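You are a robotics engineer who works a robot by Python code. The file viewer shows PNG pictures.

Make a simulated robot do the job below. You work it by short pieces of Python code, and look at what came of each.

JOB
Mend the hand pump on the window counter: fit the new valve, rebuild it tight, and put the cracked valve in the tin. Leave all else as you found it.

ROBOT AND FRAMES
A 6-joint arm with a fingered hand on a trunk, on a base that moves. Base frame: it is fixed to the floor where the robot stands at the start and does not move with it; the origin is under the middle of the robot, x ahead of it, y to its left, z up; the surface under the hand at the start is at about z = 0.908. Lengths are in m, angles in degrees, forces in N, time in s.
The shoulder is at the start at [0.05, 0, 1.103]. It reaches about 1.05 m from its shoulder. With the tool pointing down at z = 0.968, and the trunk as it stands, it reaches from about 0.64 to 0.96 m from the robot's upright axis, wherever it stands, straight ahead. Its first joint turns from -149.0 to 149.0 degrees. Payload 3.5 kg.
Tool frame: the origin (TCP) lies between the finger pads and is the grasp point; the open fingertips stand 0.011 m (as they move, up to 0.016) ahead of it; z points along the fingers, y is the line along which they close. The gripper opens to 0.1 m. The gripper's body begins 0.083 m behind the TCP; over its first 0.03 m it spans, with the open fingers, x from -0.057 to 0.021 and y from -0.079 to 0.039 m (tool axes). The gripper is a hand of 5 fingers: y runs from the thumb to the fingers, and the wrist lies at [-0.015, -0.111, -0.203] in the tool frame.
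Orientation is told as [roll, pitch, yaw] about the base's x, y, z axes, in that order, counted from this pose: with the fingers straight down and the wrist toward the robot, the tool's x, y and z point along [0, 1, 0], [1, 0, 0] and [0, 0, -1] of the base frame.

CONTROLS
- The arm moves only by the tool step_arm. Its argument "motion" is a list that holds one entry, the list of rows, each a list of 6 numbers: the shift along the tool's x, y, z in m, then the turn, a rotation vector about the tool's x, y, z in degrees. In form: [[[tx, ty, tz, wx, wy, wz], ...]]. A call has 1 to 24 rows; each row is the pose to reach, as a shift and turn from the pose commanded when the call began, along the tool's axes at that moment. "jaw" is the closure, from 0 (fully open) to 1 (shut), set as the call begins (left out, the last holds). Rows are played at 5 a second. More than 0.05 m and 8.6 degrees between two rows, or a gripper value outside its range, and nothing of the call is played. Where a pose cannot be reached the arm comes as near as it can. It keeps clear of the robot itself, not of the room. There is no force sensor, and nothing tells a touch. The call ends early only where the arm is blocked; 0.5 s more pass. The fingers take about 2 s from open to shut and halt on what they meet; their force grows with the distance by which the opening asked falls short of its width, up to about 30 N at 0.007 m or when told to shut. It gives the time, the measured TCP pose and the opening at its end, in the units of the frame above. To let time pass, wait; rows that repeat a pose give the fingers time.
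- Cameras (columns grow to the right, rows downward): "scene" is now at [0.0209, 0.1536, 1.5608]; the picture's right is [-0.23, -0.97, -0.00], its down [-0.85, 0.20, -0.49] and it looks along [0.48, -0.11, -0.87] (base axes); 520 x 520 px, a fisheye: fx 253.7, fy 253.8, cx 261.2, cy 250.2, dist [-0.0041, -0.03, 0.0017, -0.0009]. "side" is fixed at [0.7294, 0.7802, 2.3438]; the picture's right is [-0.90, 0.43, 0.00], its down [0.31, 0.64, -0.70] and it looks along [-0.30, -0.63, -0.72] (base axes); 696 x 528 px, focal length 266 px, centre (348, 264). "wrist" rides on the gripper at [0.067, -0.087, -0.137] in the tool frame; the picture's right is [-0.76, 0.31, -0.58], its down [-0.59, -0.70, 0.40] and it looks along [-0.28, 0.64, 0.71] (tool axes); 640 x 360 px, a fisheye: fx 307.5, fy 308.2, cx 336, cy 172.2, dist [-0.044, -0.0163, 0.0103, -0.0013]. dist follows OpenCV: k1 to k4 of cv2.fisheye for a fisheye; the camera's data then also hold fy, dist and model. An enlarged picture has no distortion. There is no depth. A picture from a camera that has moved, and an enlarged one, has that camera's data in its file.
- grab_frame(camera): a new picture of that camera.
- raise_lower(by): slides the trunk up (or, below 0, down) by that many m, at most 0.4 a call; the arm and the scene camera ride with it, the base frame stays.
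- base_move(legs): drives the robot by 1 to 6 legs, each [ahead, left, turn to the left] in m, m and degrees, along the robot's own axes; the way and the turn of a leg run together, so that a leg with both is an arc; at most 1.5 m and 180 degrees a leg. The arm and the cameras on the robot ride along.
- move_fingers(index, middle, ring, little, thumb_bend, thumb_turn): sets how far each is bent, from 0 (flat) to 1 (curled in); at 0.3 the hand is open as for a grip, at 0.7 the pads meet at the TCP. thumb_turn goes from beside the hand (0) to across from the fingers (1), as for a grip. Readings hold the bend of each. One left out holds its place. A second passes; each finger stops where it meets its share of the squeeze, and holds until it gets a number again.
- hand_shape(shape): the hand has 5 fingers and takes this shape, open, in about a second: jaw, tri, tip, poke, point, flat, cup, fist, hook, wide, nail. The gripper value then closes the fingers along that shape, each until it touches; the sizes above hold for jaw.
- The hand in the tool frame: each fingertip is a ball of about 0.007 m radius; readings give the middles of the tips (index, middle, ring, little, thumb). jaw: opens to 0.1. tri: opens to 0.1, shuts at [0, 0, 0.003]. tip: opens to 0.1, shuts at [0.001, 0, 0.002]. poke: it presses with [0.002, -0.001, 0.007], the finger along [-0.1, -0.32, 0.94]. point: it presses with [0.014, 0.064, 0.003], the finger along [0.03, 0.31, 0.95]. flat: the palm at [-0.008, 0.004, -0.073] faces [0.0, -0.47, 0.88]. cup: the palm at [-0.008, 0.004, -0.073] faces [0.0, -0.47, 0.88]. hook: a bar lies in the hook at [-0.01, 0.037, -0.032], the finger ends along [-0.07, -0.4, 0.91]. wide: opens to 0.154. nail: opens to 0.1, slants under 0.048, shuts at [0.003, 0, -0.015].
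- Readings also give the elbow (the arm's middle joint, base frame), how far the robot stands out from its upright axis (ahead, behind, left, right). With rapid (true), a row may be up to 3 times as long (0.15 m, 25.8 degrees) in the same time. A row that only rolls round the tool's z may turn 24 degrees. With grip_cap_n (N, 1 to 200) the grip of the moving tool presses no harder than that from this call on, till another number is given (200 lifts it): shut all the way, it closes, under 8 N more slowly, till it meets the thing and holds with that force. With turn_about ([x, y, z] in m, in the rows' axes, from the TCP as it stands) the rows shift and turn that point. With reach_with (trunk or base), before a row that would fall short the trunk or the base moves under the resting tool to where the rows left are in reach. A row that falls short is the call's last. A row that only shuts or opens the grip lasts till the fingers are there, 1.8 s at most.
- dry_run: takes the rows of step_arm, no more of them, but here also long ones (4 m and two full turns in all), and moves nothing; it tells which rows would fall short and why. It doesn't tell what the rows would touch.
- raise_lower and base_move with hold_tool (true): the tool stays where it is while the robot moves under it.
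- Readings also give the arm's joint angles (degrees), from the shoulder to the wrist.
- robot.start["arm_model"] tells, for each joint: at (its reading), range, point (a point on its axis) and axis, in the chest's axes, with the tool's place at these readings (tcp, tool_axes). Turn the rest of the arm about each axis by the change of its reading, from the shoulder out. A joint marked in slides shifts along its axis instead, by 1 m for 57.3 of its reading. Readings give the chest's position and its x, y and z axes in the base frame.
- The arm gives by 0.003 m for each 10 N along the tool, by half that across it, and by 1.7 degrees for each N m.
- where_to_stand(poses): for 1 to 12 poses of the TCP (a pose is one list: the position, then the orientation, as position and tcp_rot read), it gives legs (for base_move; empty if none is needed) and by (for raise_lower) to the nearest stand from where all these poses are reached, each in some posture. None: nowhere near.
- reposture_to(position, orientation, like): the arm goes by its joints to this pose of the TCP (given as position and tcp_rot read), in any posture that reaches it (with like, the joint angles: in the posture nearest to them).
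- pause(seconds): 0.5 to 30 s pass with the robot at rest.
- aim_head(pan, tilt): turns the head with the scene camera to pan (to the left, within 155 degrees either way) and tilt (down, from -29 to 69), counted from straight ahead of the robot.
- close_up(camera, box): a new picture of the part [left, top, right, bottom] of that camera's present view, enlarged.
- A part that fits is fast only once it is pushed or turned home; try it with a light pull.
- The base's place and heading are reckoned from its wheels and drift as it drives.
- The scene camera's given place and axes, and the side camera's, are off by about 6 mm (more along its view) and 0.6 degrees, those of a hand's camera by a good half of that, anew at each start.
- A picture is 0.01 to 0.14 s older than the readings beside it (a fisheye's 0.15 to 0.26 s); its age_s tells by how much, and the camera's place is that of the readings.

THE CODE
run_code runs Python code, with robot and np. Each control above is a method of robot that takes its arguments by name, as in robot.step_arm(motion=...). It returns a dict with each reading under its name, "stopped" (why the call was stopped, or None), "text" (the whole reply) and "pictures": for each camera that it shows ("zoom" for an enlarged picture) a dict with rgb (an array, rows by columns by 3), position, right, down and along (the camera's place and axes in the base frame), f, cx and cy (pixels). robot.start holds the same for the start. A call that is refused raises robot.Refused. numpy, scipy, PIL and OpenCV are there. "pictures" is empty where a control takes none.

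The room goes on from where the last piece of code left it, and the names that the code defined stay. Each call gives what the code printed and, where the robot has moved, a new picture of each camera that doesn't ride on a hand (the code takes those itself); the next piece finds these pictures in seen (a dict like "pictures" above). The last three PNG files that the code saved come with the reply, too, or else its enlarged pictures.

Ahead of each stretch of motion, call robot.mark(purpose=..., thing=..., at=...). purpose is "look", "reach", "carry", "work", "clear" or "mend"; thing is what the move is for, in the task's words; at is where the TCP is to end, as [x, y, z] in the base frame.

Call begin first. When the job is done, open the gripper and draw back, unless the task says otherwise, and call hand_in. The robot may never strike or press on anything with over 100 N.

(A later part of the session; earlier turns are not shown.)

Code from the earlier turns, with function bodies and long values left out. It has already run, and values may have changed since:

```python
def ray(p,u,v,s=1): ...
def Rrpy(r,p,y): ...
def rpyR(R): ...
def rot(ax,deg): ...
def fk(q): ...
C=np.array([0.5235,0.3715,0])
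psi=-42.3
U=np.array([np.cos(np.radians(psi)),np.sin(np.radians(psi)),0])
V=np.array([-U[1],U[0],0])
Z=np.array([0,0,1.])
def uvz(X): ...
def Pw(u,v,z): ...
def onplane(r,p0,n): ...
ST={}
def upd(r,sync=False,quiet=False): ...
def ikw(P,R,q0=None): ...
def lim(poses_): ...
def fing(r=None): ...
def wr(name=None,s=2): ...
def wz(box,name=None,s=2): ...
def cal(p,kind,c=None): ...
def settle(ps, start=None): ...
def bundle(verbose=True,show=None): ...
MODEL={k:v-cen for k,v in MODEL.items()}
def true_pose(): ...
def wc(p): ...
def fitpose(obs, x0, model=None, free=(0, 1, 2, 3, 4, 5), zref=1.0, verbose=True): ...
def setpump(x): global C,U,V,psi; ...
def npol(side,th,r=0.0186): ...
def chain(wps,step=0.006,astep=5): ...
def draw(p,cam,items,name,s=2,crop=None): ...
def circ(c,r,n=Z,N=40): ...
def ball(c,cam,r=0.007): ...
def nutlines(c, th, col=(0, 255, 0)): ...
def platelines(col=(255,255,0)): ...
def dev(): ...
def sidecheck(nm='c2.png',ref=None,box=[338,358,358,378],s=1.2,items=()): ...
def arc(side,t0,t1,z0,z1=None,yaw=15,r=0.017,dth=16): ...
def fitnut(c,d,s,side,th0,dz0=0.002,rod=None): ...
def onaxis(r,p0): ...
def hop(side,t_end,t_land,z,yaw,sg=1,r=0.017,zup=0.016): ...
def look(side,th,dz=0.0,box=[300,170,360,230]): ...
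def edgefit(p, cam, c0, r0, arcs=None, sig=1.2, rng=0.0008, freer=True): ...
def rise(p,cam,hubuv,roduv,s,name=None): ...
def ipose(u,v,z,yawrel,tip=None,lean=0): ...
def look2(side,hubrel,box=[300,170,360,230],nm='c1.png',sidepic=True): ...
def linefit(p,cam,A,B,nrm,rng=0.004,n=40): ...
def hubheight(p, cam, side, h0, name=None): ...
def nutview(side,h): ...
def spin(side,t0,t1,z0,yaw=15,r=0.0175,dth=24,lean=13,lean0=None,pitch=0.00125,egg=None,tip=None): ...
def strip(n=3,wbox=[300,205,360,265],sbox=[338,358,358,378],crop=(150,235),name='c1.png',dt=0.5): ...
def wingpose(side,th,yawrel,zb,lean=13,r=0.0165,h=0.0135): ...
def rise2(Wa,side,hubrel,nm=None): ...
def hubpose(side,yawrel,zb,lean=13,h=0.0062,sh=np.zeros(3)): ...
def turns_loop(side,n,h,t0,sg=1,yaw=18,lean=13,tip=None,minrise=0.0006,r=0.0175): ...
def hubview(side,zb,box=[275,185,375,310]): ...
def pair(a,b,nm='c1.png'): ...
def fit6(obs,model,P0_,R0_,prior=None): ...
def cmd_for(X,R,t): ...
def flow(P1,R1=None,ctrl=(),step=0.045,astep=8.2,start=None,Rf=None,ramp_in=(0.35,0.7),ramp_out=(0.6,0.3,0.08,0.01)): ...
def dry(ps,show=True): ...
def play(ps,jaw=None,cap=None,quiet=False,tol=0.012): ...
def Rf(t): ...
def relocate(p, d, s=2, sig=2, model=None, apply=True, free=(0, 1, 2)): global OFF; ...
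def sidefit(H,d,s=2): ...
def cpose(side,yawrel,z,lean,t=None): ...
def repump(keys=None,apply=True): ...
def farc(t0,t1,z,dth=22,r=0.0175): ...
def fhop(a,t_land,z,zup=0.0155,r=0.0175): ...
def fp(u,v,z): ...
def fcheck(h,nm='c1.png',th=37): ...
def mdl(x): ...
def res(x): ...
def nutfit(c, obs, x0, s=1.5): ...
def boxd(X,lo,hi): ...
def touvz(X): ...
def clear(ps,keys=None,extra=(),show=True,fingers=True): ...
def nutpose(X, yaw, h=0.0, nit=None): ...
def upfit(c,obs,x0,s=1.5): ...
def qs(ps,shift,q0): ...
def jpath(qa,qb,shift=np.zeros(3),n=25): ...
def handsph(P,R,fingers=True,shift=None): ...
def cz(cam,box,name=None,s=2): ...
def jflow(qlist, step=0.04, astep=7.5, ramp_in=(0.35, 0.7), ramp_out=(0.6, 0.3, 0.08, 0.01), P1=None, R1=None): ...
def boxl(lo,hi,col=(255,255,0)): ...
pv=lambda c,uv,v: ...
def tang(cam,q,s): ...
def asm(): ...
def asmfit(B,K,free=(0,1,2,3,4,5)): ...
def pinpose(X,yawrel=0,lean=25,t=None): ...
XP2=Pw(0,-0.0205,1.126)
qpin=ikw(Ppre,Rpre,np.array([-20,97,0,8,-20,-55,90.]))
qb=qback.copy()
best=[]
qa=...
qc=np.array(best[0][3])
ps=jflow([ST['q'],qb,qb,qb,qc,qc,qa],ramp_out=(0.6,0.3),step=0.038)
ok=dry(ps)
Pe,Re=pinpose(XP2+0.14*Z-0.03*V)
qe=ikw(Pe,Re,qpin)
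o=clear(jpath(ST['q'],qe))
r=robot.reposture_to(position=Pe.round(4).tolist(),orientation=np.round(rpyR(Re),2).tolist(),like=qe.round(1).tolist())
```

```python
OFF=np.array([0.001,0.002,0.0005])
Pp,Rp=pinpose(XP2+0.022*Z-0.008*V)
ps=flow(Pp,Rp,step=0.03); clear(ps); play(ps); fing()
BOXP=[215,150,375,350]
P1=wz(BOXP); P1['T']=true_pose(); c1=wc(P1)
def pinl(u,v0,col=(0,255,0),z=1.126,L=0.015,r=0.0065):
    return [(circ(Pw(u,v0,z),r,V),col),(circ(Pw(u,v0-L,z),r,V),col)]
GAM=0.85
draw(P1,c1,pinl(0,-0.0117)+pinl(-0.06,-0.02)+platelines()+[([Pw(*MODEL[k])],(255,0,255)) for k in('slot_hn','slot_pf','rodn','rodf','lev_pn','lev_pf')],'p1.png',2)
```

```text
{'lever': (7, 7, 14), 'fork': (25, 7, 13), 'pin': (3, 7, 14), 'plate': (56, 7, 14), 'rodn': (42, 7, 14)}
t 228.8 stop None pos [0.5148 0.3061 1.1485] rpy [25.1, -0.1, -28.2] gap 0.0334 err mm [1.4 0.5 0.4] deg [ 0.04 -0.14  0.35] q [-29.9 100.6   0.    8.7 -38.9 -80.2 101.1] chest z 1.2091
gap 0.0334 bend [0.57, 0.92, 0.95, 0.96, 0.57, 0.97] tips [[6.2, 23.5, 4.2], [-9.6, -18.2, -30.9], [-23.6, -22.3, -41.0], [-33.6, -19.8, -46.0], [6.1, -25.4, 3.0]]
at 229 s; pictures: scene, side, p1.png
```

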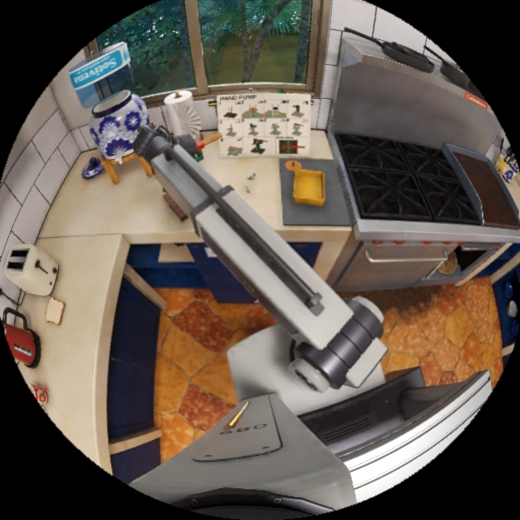

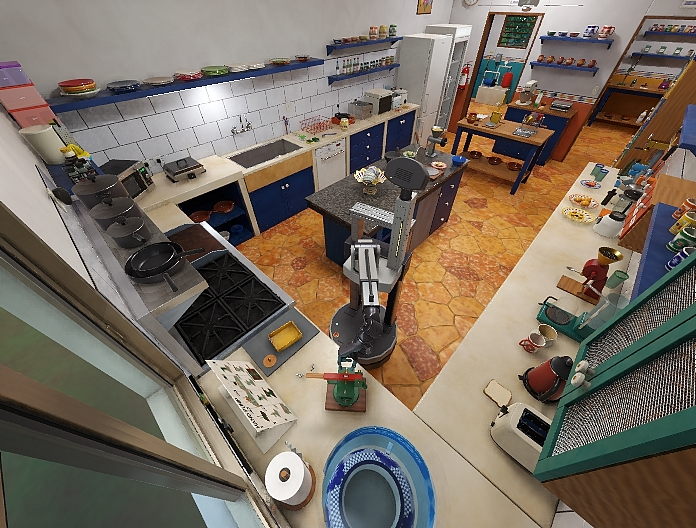

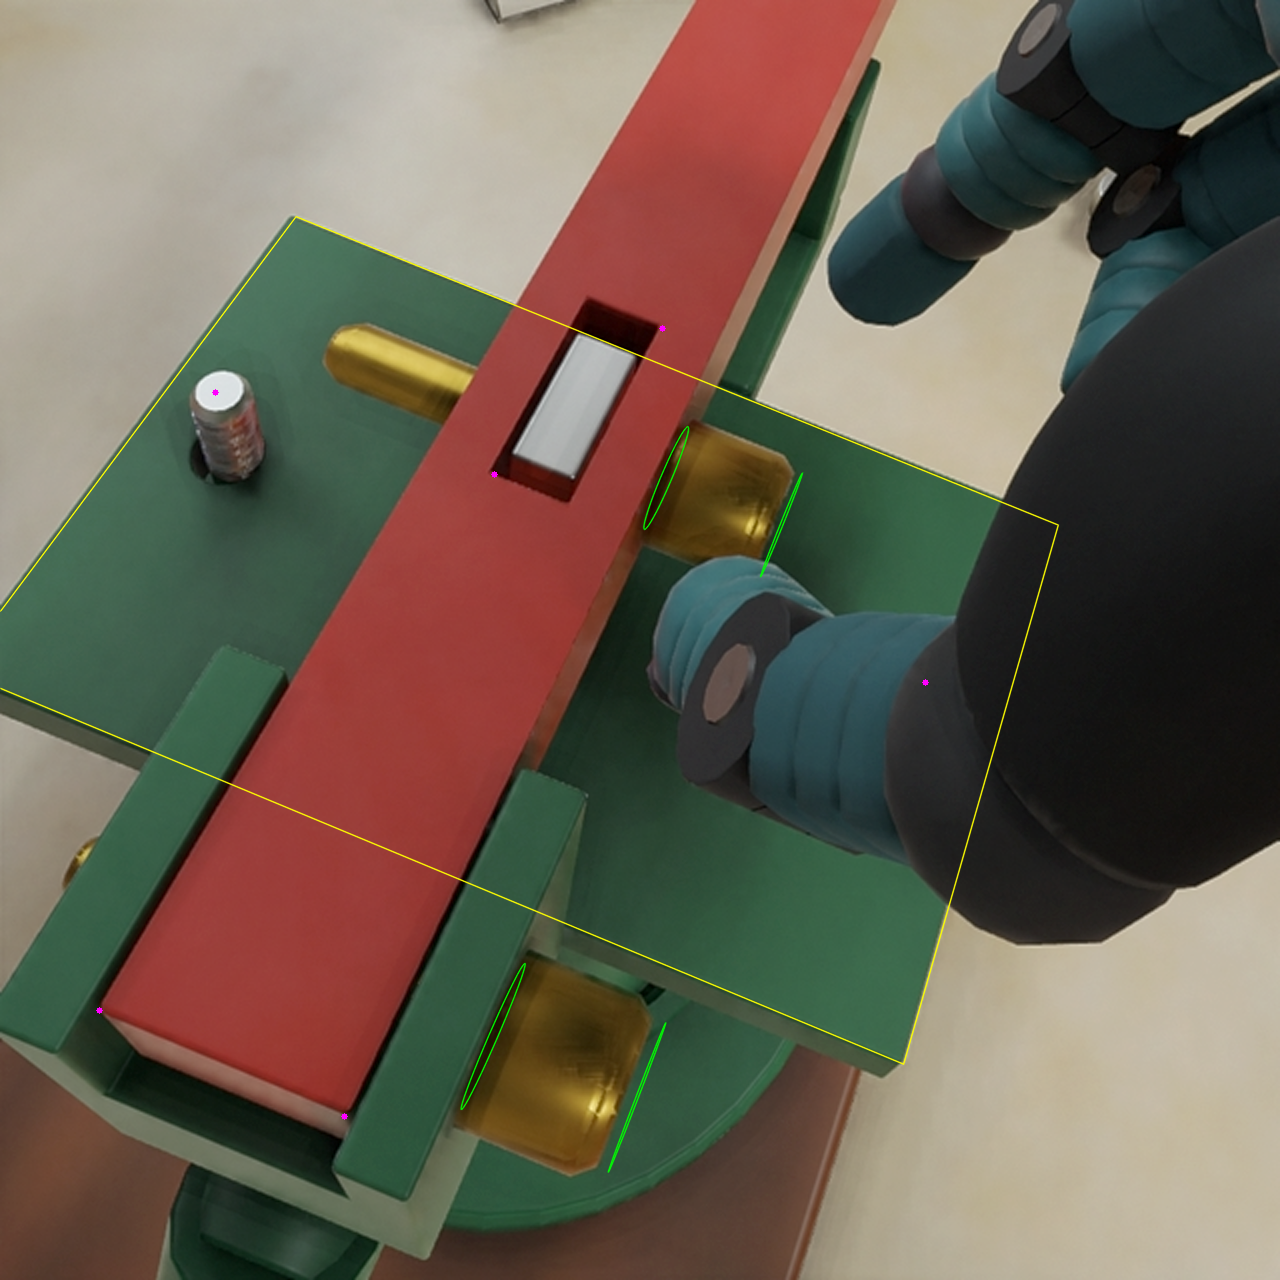

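```python
d={'slot_hn':(661,326),'slot_pf':(493,473),'rodf':(221,391),'lev_pf':(99,1007),'lev_pn':(345,1108),'pl_hf':(293,215),'pl_pn':(903,1065)}
xh=fitpose([(c1,{k:v for k,v in d.items() if k!='rodf'},2,2)],[C[0],C[1],0,0,0,psi],free=(0,1,2,5))
print((uvz([xh[0],xh[1],xh[2]])*1000).round(1))
PINT=np.array([0.0050,-0.0005,0.003])
XP2=Pw(0.0004,-0.0193,1.1258)
Pp,Rp=pinpose(XP2)
robot.mark(purpose='reach',thing='piston pin',at=Pp.round(4).tolist())
play(flow(Pp,Rp,ctrl=[Pp+0.006*Z-0.005*V],step=0.008)); fing()
BOXQ=[250,180,370,300]
P2=wz(BOXQ); P2['T']=true_pose(); c2=wc(P2); P,R=true_pose()
draw(P2,c2,pinl(0,-0.0117,L=0.0136,r=0.0076)+[(ball(P+R@t,c2),(255,0,255)) for t in P2['tips'][[0,4]]]+[([Pw(*MODEL[k])],(255,0,255)) for k in('slot_hn','slot_pf')],'p1.png',2)
```

```text
pose [  0.53     0.3379  -0.0002   0.       0.     -28.4802] rms 0.91 max 2.3
[ 0.3  0.2 -0.2]
t 230.3 stop None pos [0.5175 0.3137 1.1253] rpy [25.0, 0.0, -28.1] gap 0.0334 err mm [ 0.1  0.3 -0.6] deg [ 0.   -0.    0.45] q [-29.9  98.4   0.    9.  -39.1 -78.6 102.5] chest z 1.2091
gap 0.0334 bend [0.57, 0.92, 0.95, 0.96, 0.57, 0.98] tips [[6.2, 23.5, 4.2], [-9.6, -18.2, -30.9], [-23.6, -22.3, -41.0], [-33.6, -19.8, -46.0], [6.1, -25.4, 3.0]]
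at 230 s; pictures: scene, side, p1.png
```

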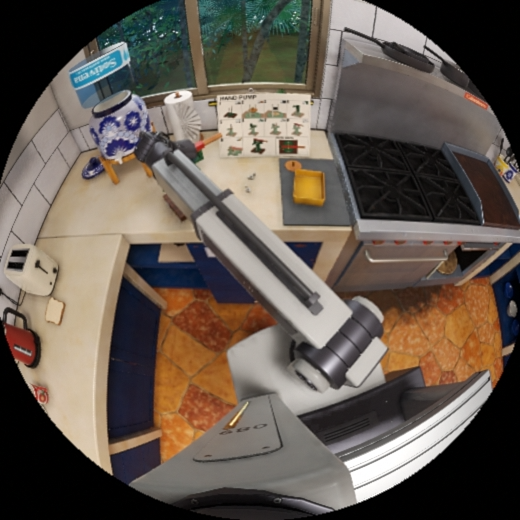

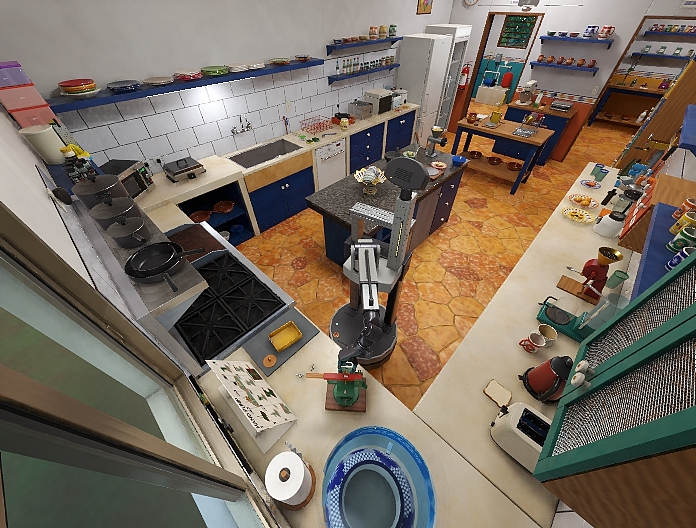

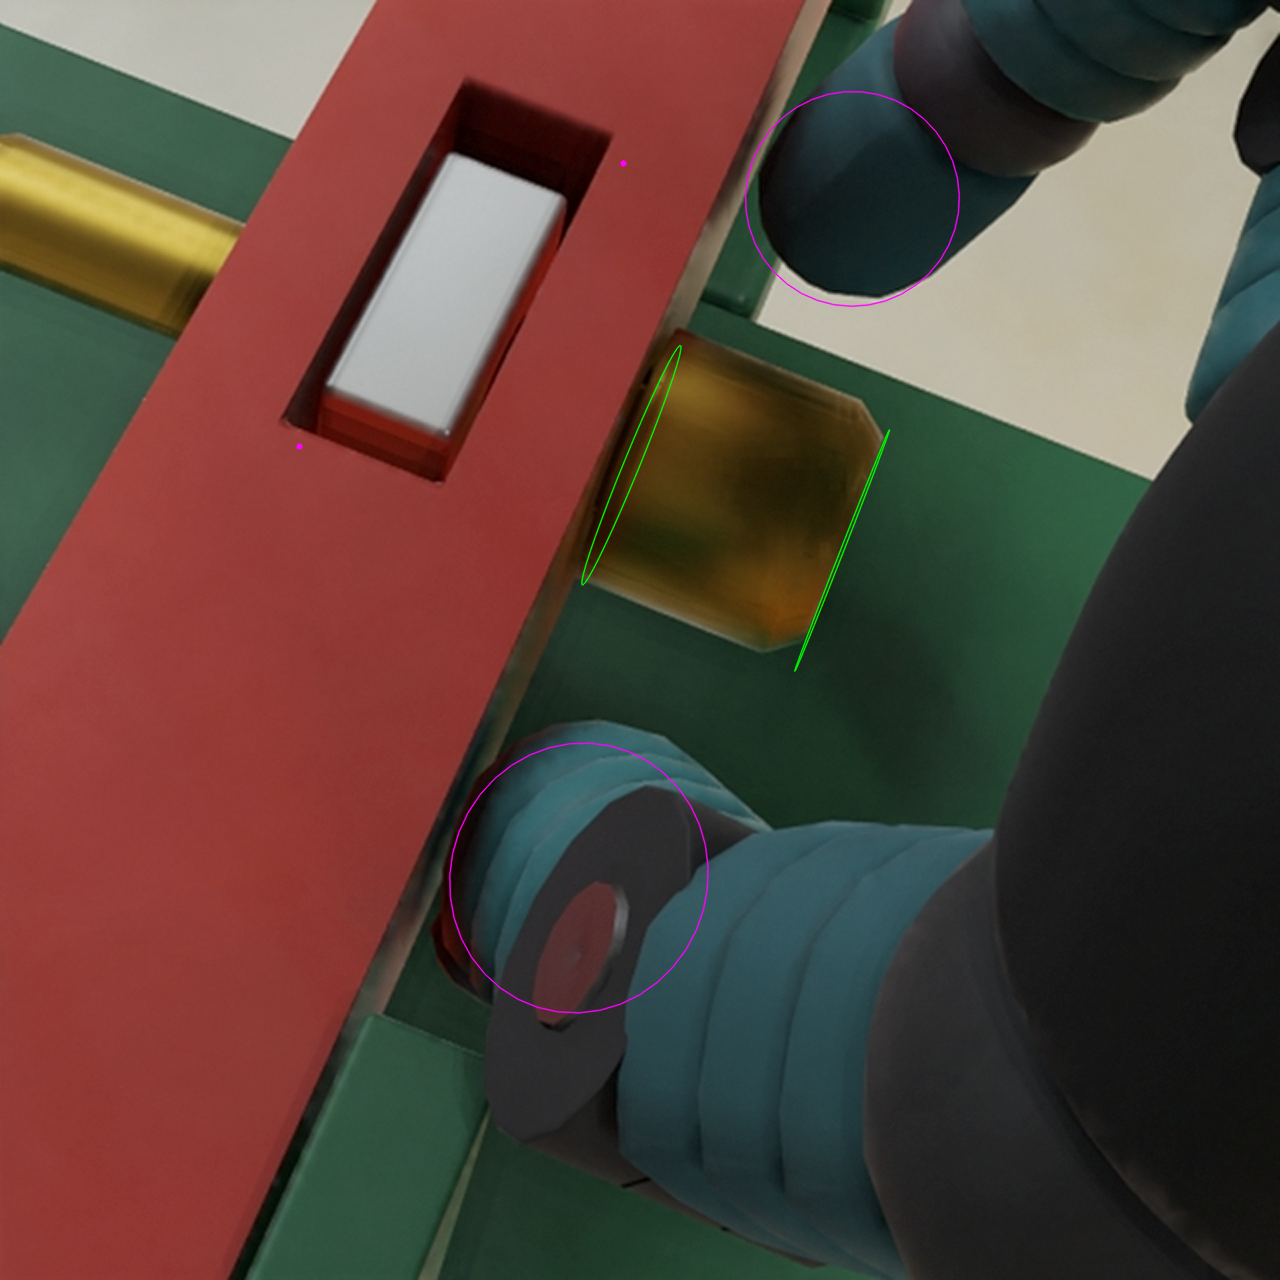

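```python
P0m=ST['Pm'].copy()
r=upd(robot.move_fingers(index=0.655,thumb_bend=0.70,thumb_turn=0.96)); fing()
print('hand shift in tool axes mm',(ST['R'].T@(ST['Pm']-P0m)*1000).round(1))
P2=wz(BOXQ); P2['T']=true_pose(); c2=wc(P2); P,R=true_pose()
draw(P2,c2,[(ball(P+R@t,c2),(255,0,255)) for t in P2['tips'][[0,4]]],'p1.png',2)
```

```text
t 231.6 stop None pos [0.5167 0.3132 1.1258] rpy [25.0, 0.0, -28.1] gap 0.0102 err mm [-0.7 -0.2 -0.1] deg [ 0.   -0.    0.45] q [-30.   98.4   0.    9.  -39.1 -78.6 102.5] chest z 1.2096
gap 0.0102 bend [0.62, 0.92, 0.95, 0.96, 0.69, 1.0] tips [[5.6, 15.4, 4.0], [-9.6, -18.2, -30.9], [-23.6, -22.3, -41.0], [-33.6, -19.8, -46.0], [5.4, -10.2, 2.5]]
hand shift in tool axes mm [-0.5 -0.5 -0.8]
at 232 s; pictures: scene, side, p1.png
```

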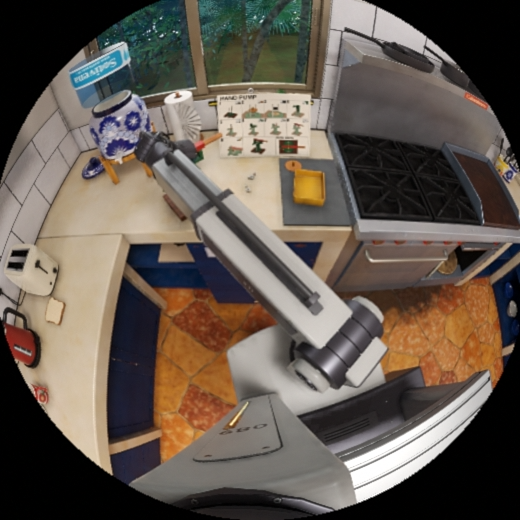

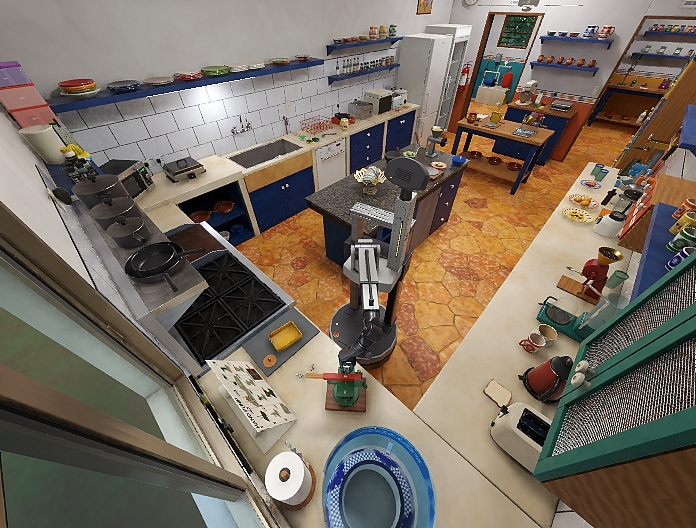

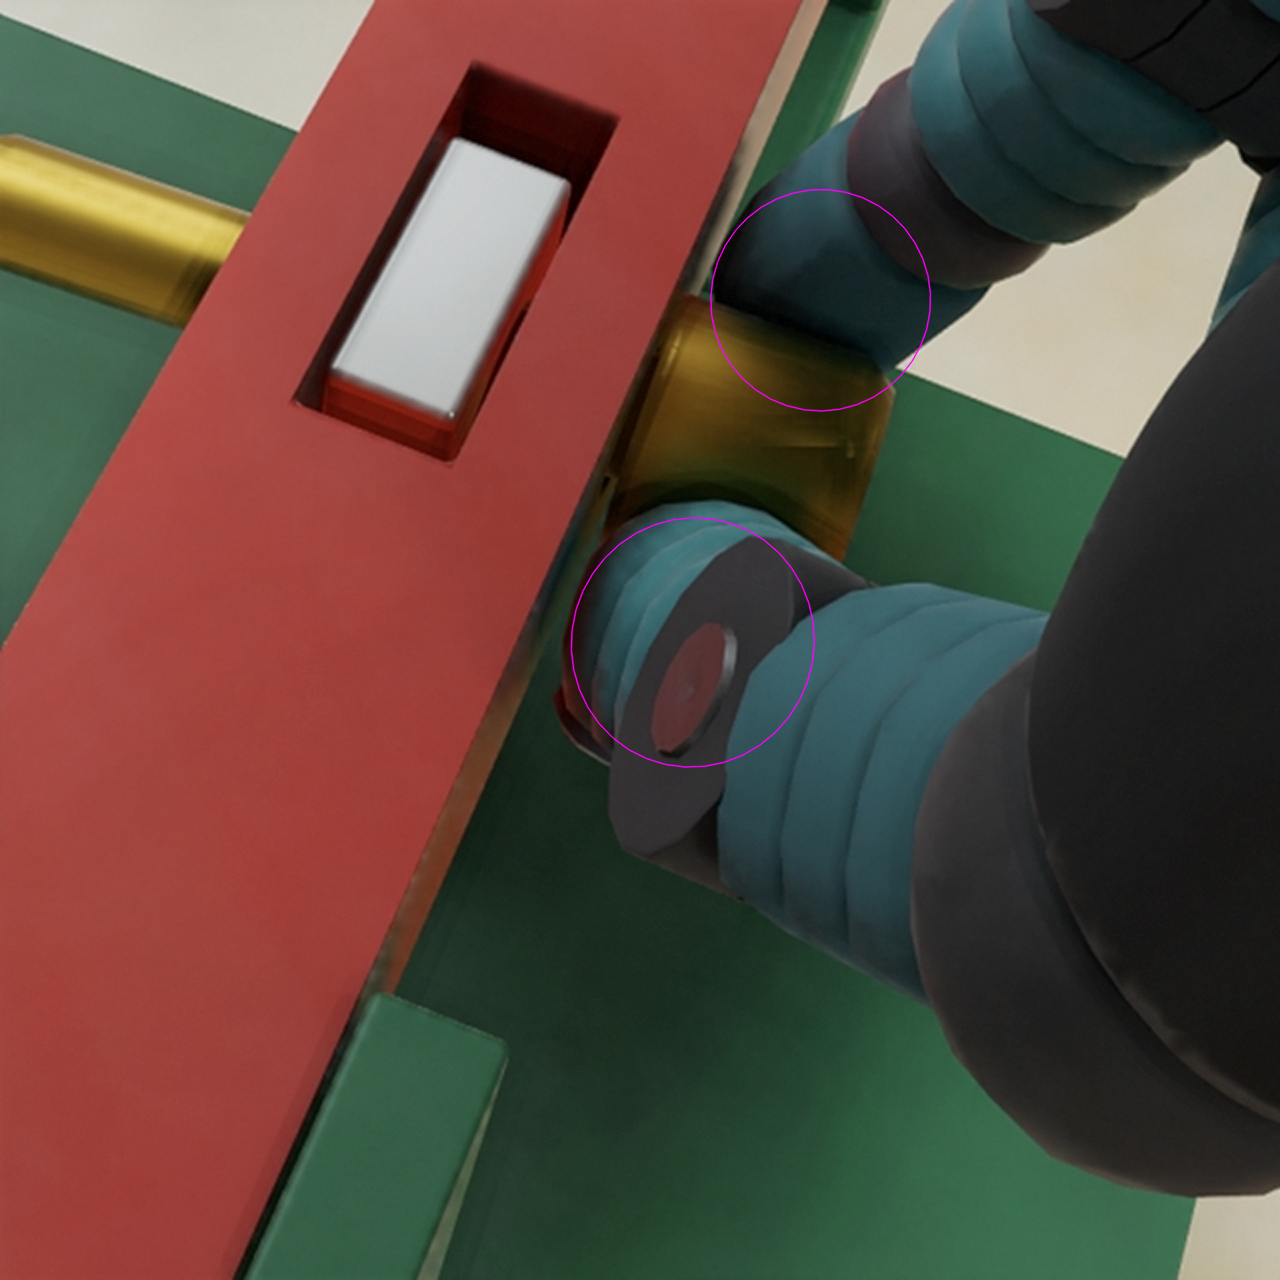

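```python
PQ,RQ=ST['P'].copy(),ST['R'].copy()
robot.mark(purpose='work',thing='piston pin',at=(PQ-0.05*V).round(4).tolist())
play(settle([(PQ-0.001*U-0.001*V,RQ),(PQ-0.0013*U-0.004*V,RQ),(PQ-0.0013*U-0.008*V,RQ),(PQ-0.0013*U-0.012*V,RQ)])); fing()
BOXQ=[215,175,355,315]
P2=wz(BOXQ); P2['T']=true_pose(); c2=wc(P2); P,R=true_pose()
draw(P2,c2,[(ball(P+R@t,c2),(255,0,255)) for t in P2['tips'][[0,4]]],'p1.png',2)
Sd=cz('side',[320,345,390,415],'sidez.png',1.5)
```

```text
t 233.0 stop None pos [0.5106 0.3038 1.1258] rpy [25.0, 0.0, -28.1] gap 0.0102 err mm [ 0.   0.4 -0.1] deg [ 0.   -0.    0.45] q [-30.1  98.5   0.    8.3 -39.2 -78.8 102.5] chest z 1.2096
gap 0.0102 bend [0.61, 0.92, 0.95, 0.96, 0.68, 0.99] tips [[6.9, 18.2, 3.7], [-9.6, -18.2, -30.9], [-23.6, -22.3, -41.0], [-33.6, -19.8, -46.0], [4.7, -8.2, 1.8]]
at 233 s; pictures: scene, side, p1.png, sidez.png
```

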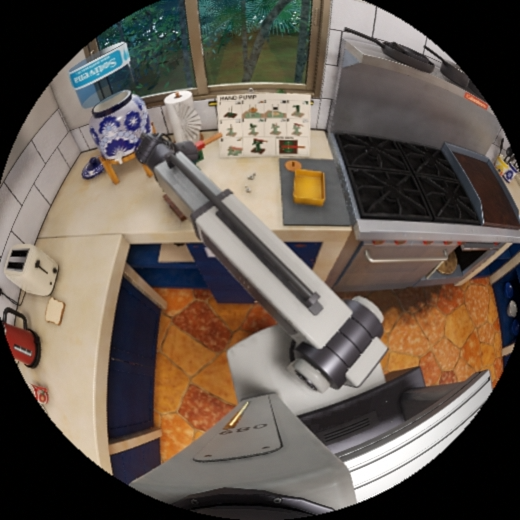

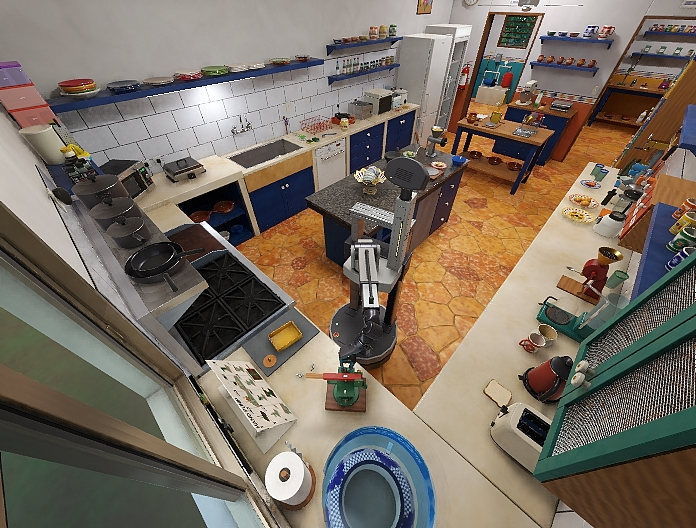

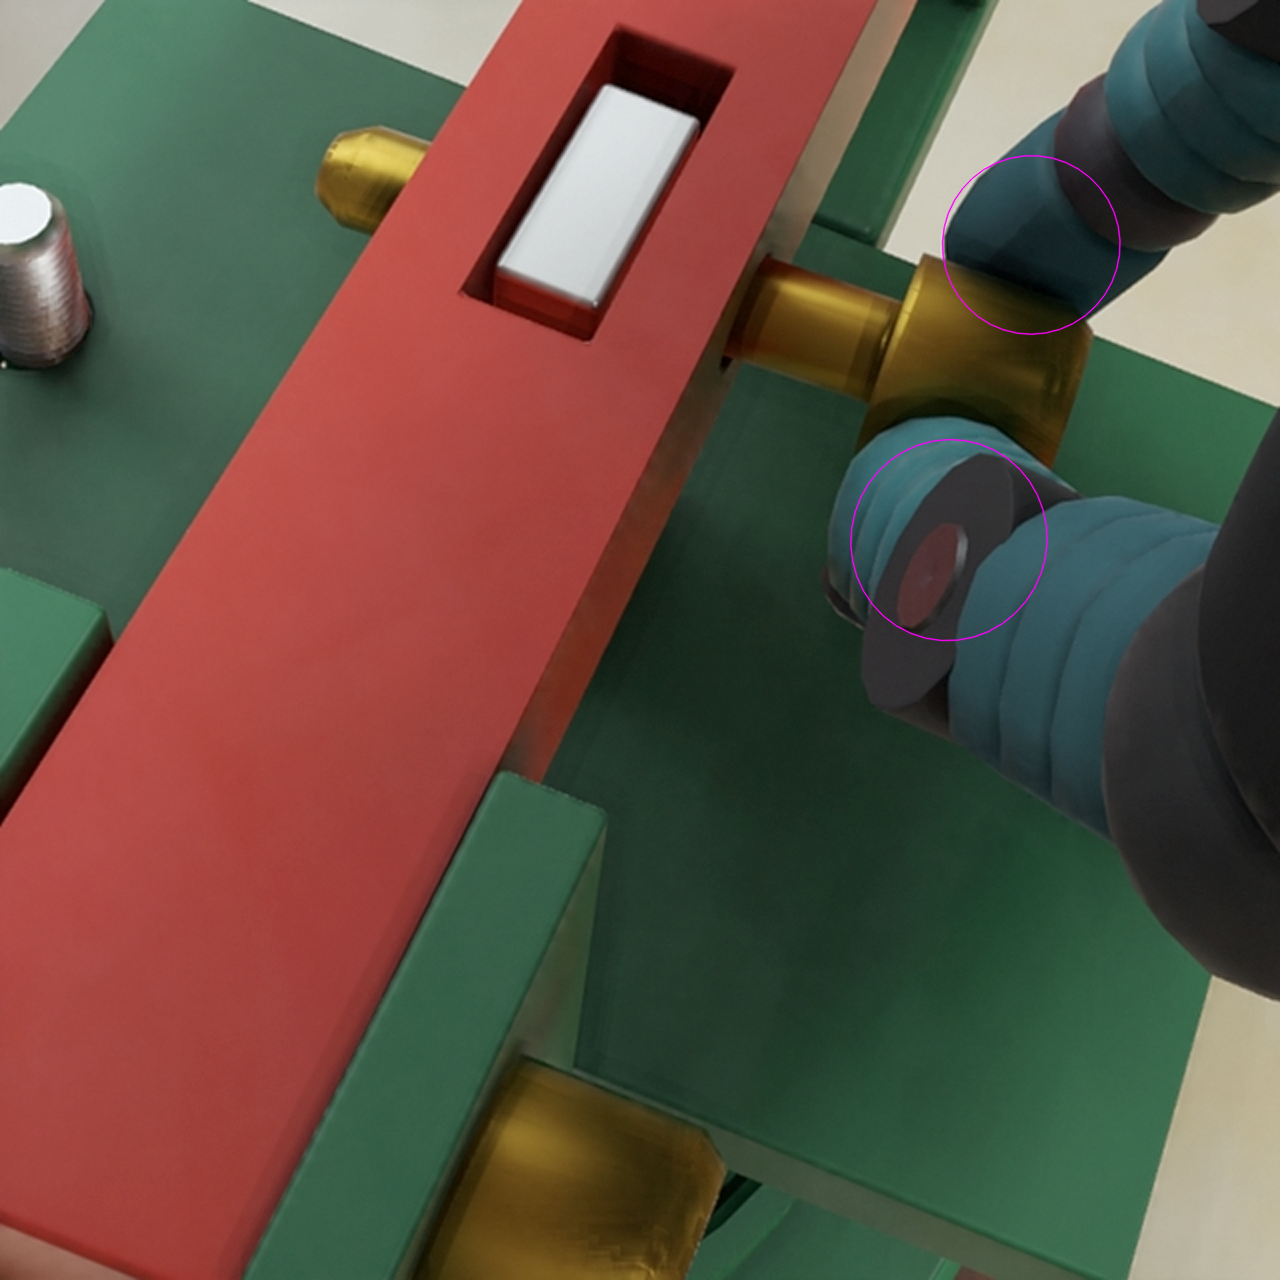

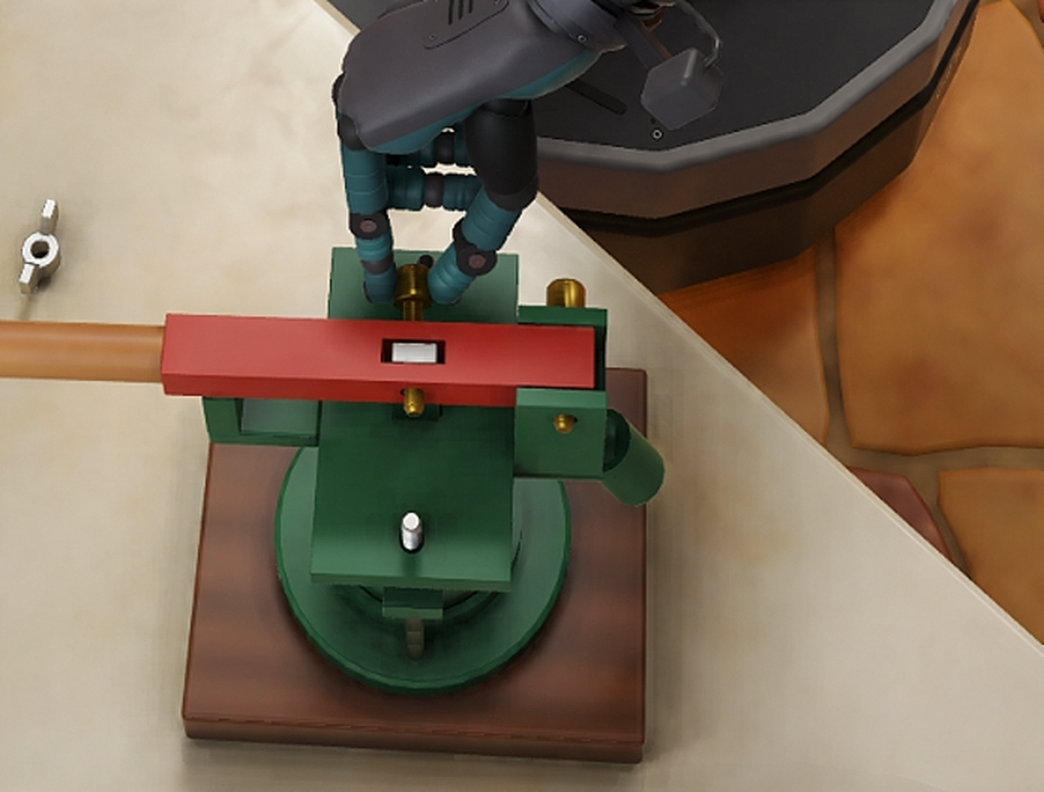

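```python
ps=[(PQ-a*U-b*V,RQ) for a,b in ((0.0028,0.017),(0.0035,0.025),(0.0035,0.034),(0.0035,0.043),(0.0035,0.051))]
play(settle(ps)); fing()
BOXQ=[205,165,365,325]
P2=wz(BOXQ); P2['T']=true_pose(); c2=wc(P2); P,R=true_pose()
draw(P2,c2,[],'p1.png',2)
Sd=cz('side',[325,350,375,390],'sidez.png',2)
```

```text
t 234.5 stop None pos [0.4896 0.2715 1.1252] rpy [25.0, 0.0, -28.1] gap 0.0101 err mm [-0.4  1.3 -0.7] deg [ 0.   -0.    0.45] q [-30.6  99.1   0.    6.1 -39.3 -79.5 102.5] chest z 1.2096
gap 0.0101 bend [0.59, 0.92, 0.95, 0.96, 0.73, 1.0] tips [[6.6, 18.9, 3.8], [-9.6, -18.2, -30.9], [-23.6, -22.3, -41.0], [-33.6, -19.8, -46.0], [4.5, -6.9, 1.8]]
at 235 s; pictures: scene, side, p1.png, sidez.png
```

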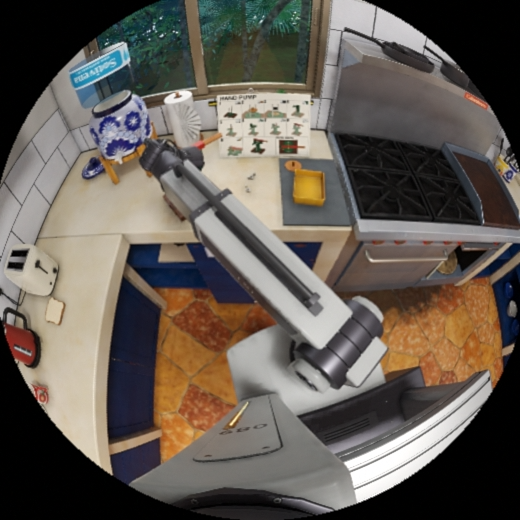

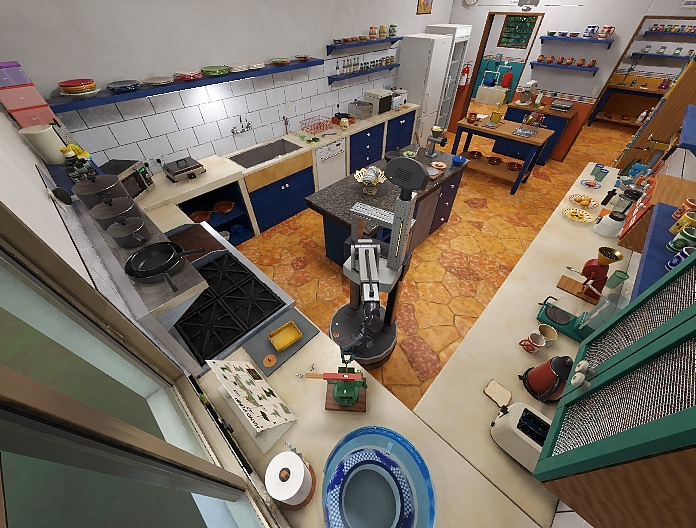

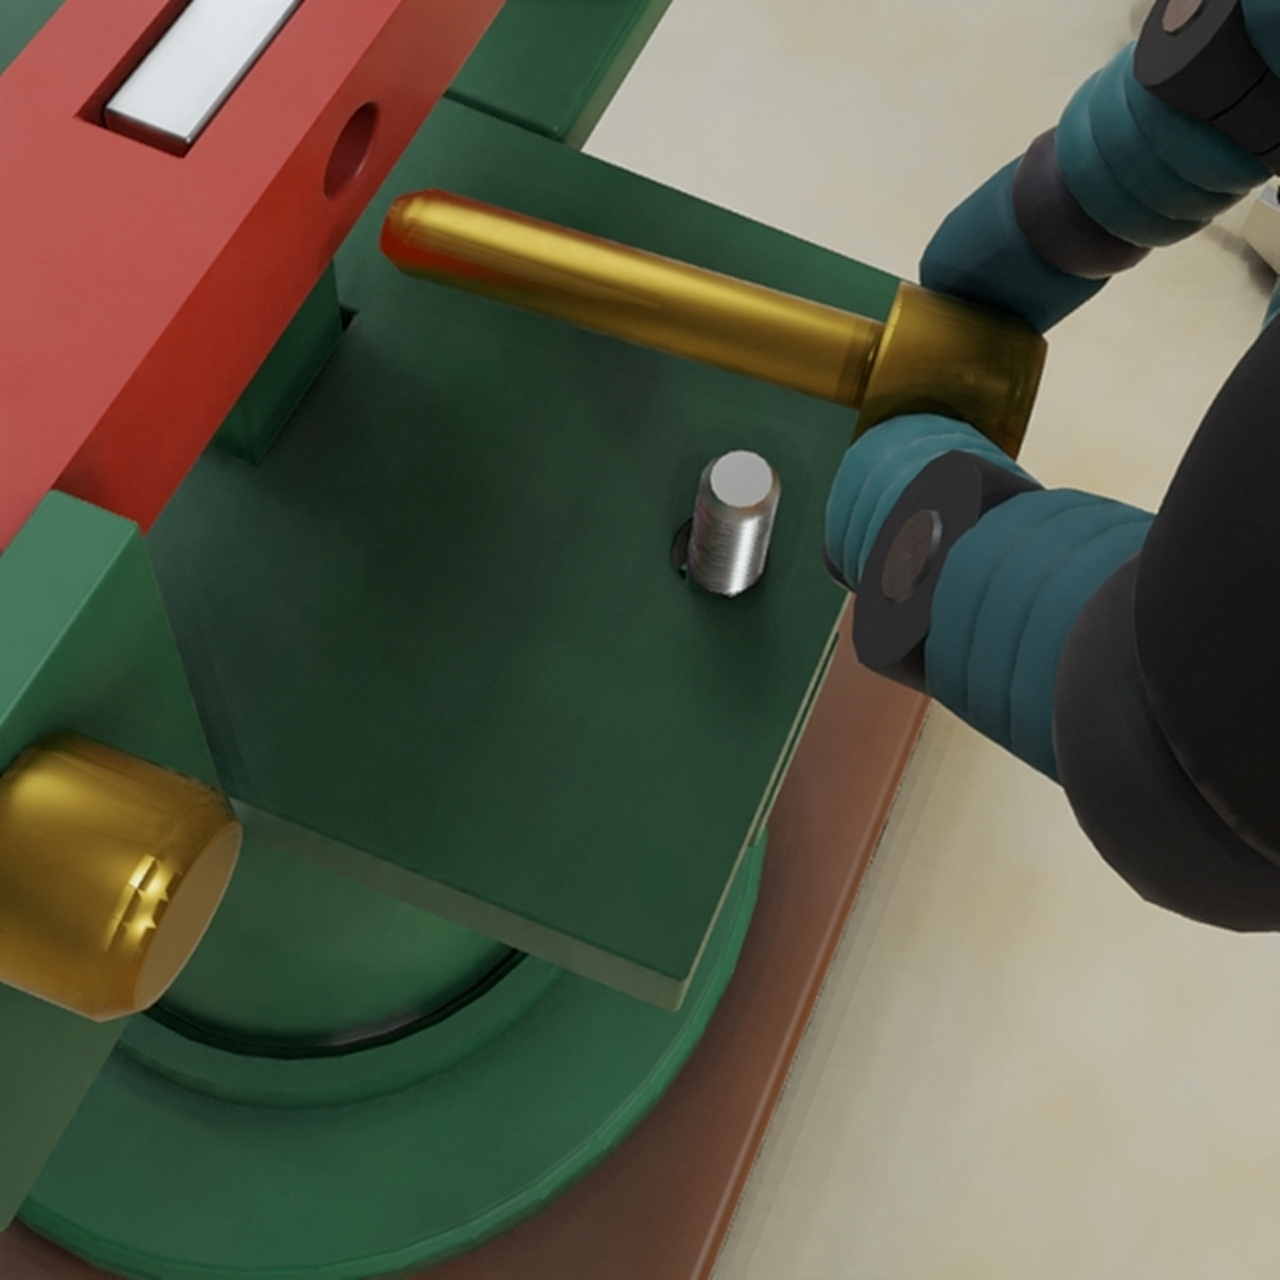

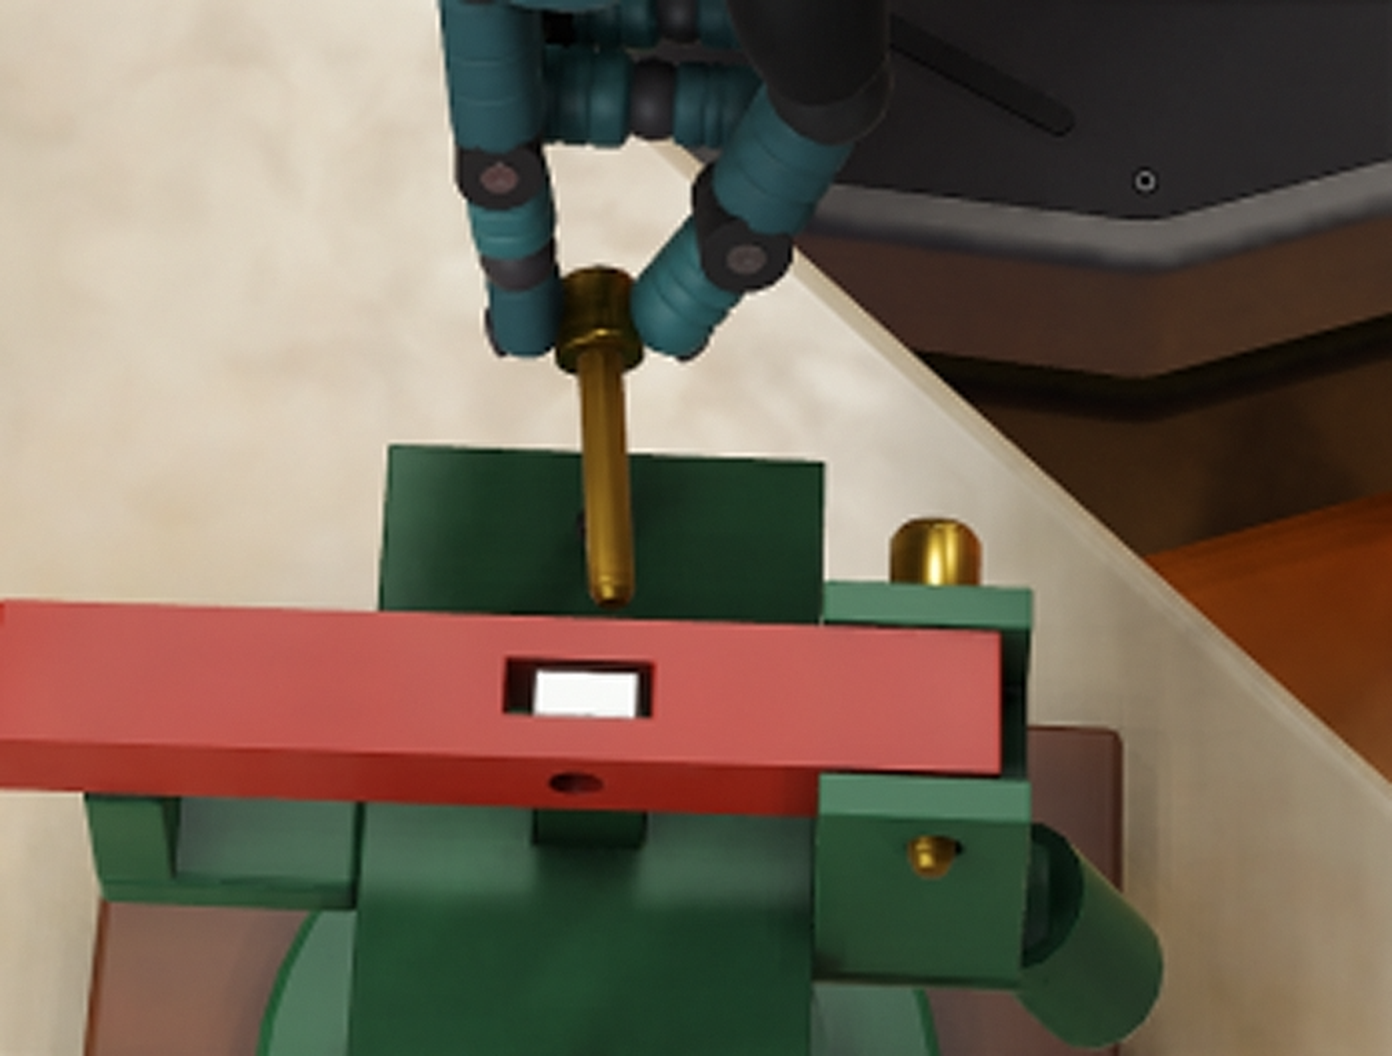

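```python
cs=cal(Sd,'side')
def tri2(a,b):
    (o1,d1),(o2,d2)=a,b; n=np.cross(d1,d2); t=np.linalg.solve(np.array([d1,-d2,n]).T,o2-o1); return (o1+t[0]*d1+o2+t[1]*d2)/2,t[2]*np.linalg.norm(n)*1000
tip,e1=tri2(ray(c2,388,226,2),ray(cs,611,596,2)); sho,e2=tri2(ray(c2,874,366,2),ray(cs,599,349,2))
print((uvz(tip)*1000).round(1),e1,(uvz(sho)*1000).round(1),e2,'len',np.linalg.norm(tip-sho))
a=(tip-sho)/np.linalg.norm(tip-sho); print('axis uvz',(a@np.array([U,V,Z]).T).round(3))
print('in tool: shoulder',(R.T@(sho-P)*1000).round(1),'axis',(R.T@a).round(3))
print('hole',(uvz(onplane(ray(c2,350,149,2),Pw(0,-0.0112,0),V))*1000).round(1),(uvz(onplane(ray(cs,576,782,2),Pw(0,0.0122,0),V))*1000).round(1))
print('hole ends',[(uvz(onplane(ray(c2,*q,2),Pw(0,-0.0112,0),V))*1000).round(1) for q in ((374,103),(327,196))])
```

```text
[  -3.   -18.9 1127.9] -1.3473643630736702 [   1.8  -62.4 1128.3] -1.3959833721871917 len 0.04374528276684619
axis uvz [-0.111  0.994 -0.008]
in tool: shoulder [13.2  4.4  4.1] axis [ 0.898 -0.11   0.426]
hole [   2.8  -11.2 1126.5] [   1.6   12.2 1126.8]
hole ends [array([   7.1,  -11.2, 1128.2]), array([  -1.2,  -11.2, 1124.4])]
at 235 s; pictures: none, as the robot has not moved
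```

```python
ZC=0.9022
HEADT=np.array([0.0062,0.0055,0.002])
def pinrest(xy,yaw,h=0.0,lean=23,t=None):
    R=Rrpy(0,0,yaw)@rot([0,1,0],lean); return cmd_for(np.r_[xy,ZC+0.0076+h],R,HEADT if t is None else t)
PA_xy=np.array([0.738,0.072])
Pq,Rq=pinrest(PA_xy,psi+4,0.003)
ps=flow(Pq,Rq,ctrl=[ST['P']-0.07*V+0.01*Z,Pq+0.22*Z-0.05*U,Pq+0.1*Z],step=0.04)
o=clear(ps,extra=[([0.05,0,0.023],0.005),([0.03,0.002,0.013],0.005)]); print(lim(ps)); assert dry(ps)
robot.mark(purpose='carry',thing='piston pin',at=Pq.round(4).tolist())
play(ps); fing()
P3=wz(BOXQ); P3['T']=true_pose(); c3=wc(P3); draw(P3,c3,[],'p1.png',2)
Wf=wr('wrist.png'); Sd=cz('side',[275,340,325,385],'sidez.png',1.5)
```

```text
{'lever': (17, 0, 22), 'fork': (40, 0, 22), 'pin': (2, 0, 22), 'plate': (38, 0, 14), 'rodn': (25, 0, 23), 'barrel': (53, 0, 22), 'counter': (-5, 15, 14)}
([], array([-30.4,  78.5,   0. ,   3.1, -39.1, -80. ,  78.7]), array([  1.5, 100.1,   0. ,   6.4, -27.7, -44. , 102.2]))
every row is in reach
t 238.7 stop None pos [0.7301 0.0689 0.9098] rpy [23.0, 0.1, -24.7] gap 0.0102 err mm [ 0.8  2.5 -1.9] deg [ 0.04  0.09 -0.15] q [  1.3  78.6   0.    6.6 -29.7 -44.3  80.9] chest z 1.21
gap 0.0102 bend [0.59, 0.92, 0.95, 0.96, 0.73, 1.0] tips [[6.6, 18.9, 3.8], [-9.6, -18.2, -30.9], [-23.6, -22.3, -41.0], [-33.4, -19.8, -47.2], [4.6, -6.2, 2.1]]
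at 239 s; pictures: scene, side, p1.png, wrist.png, sidez.png
```

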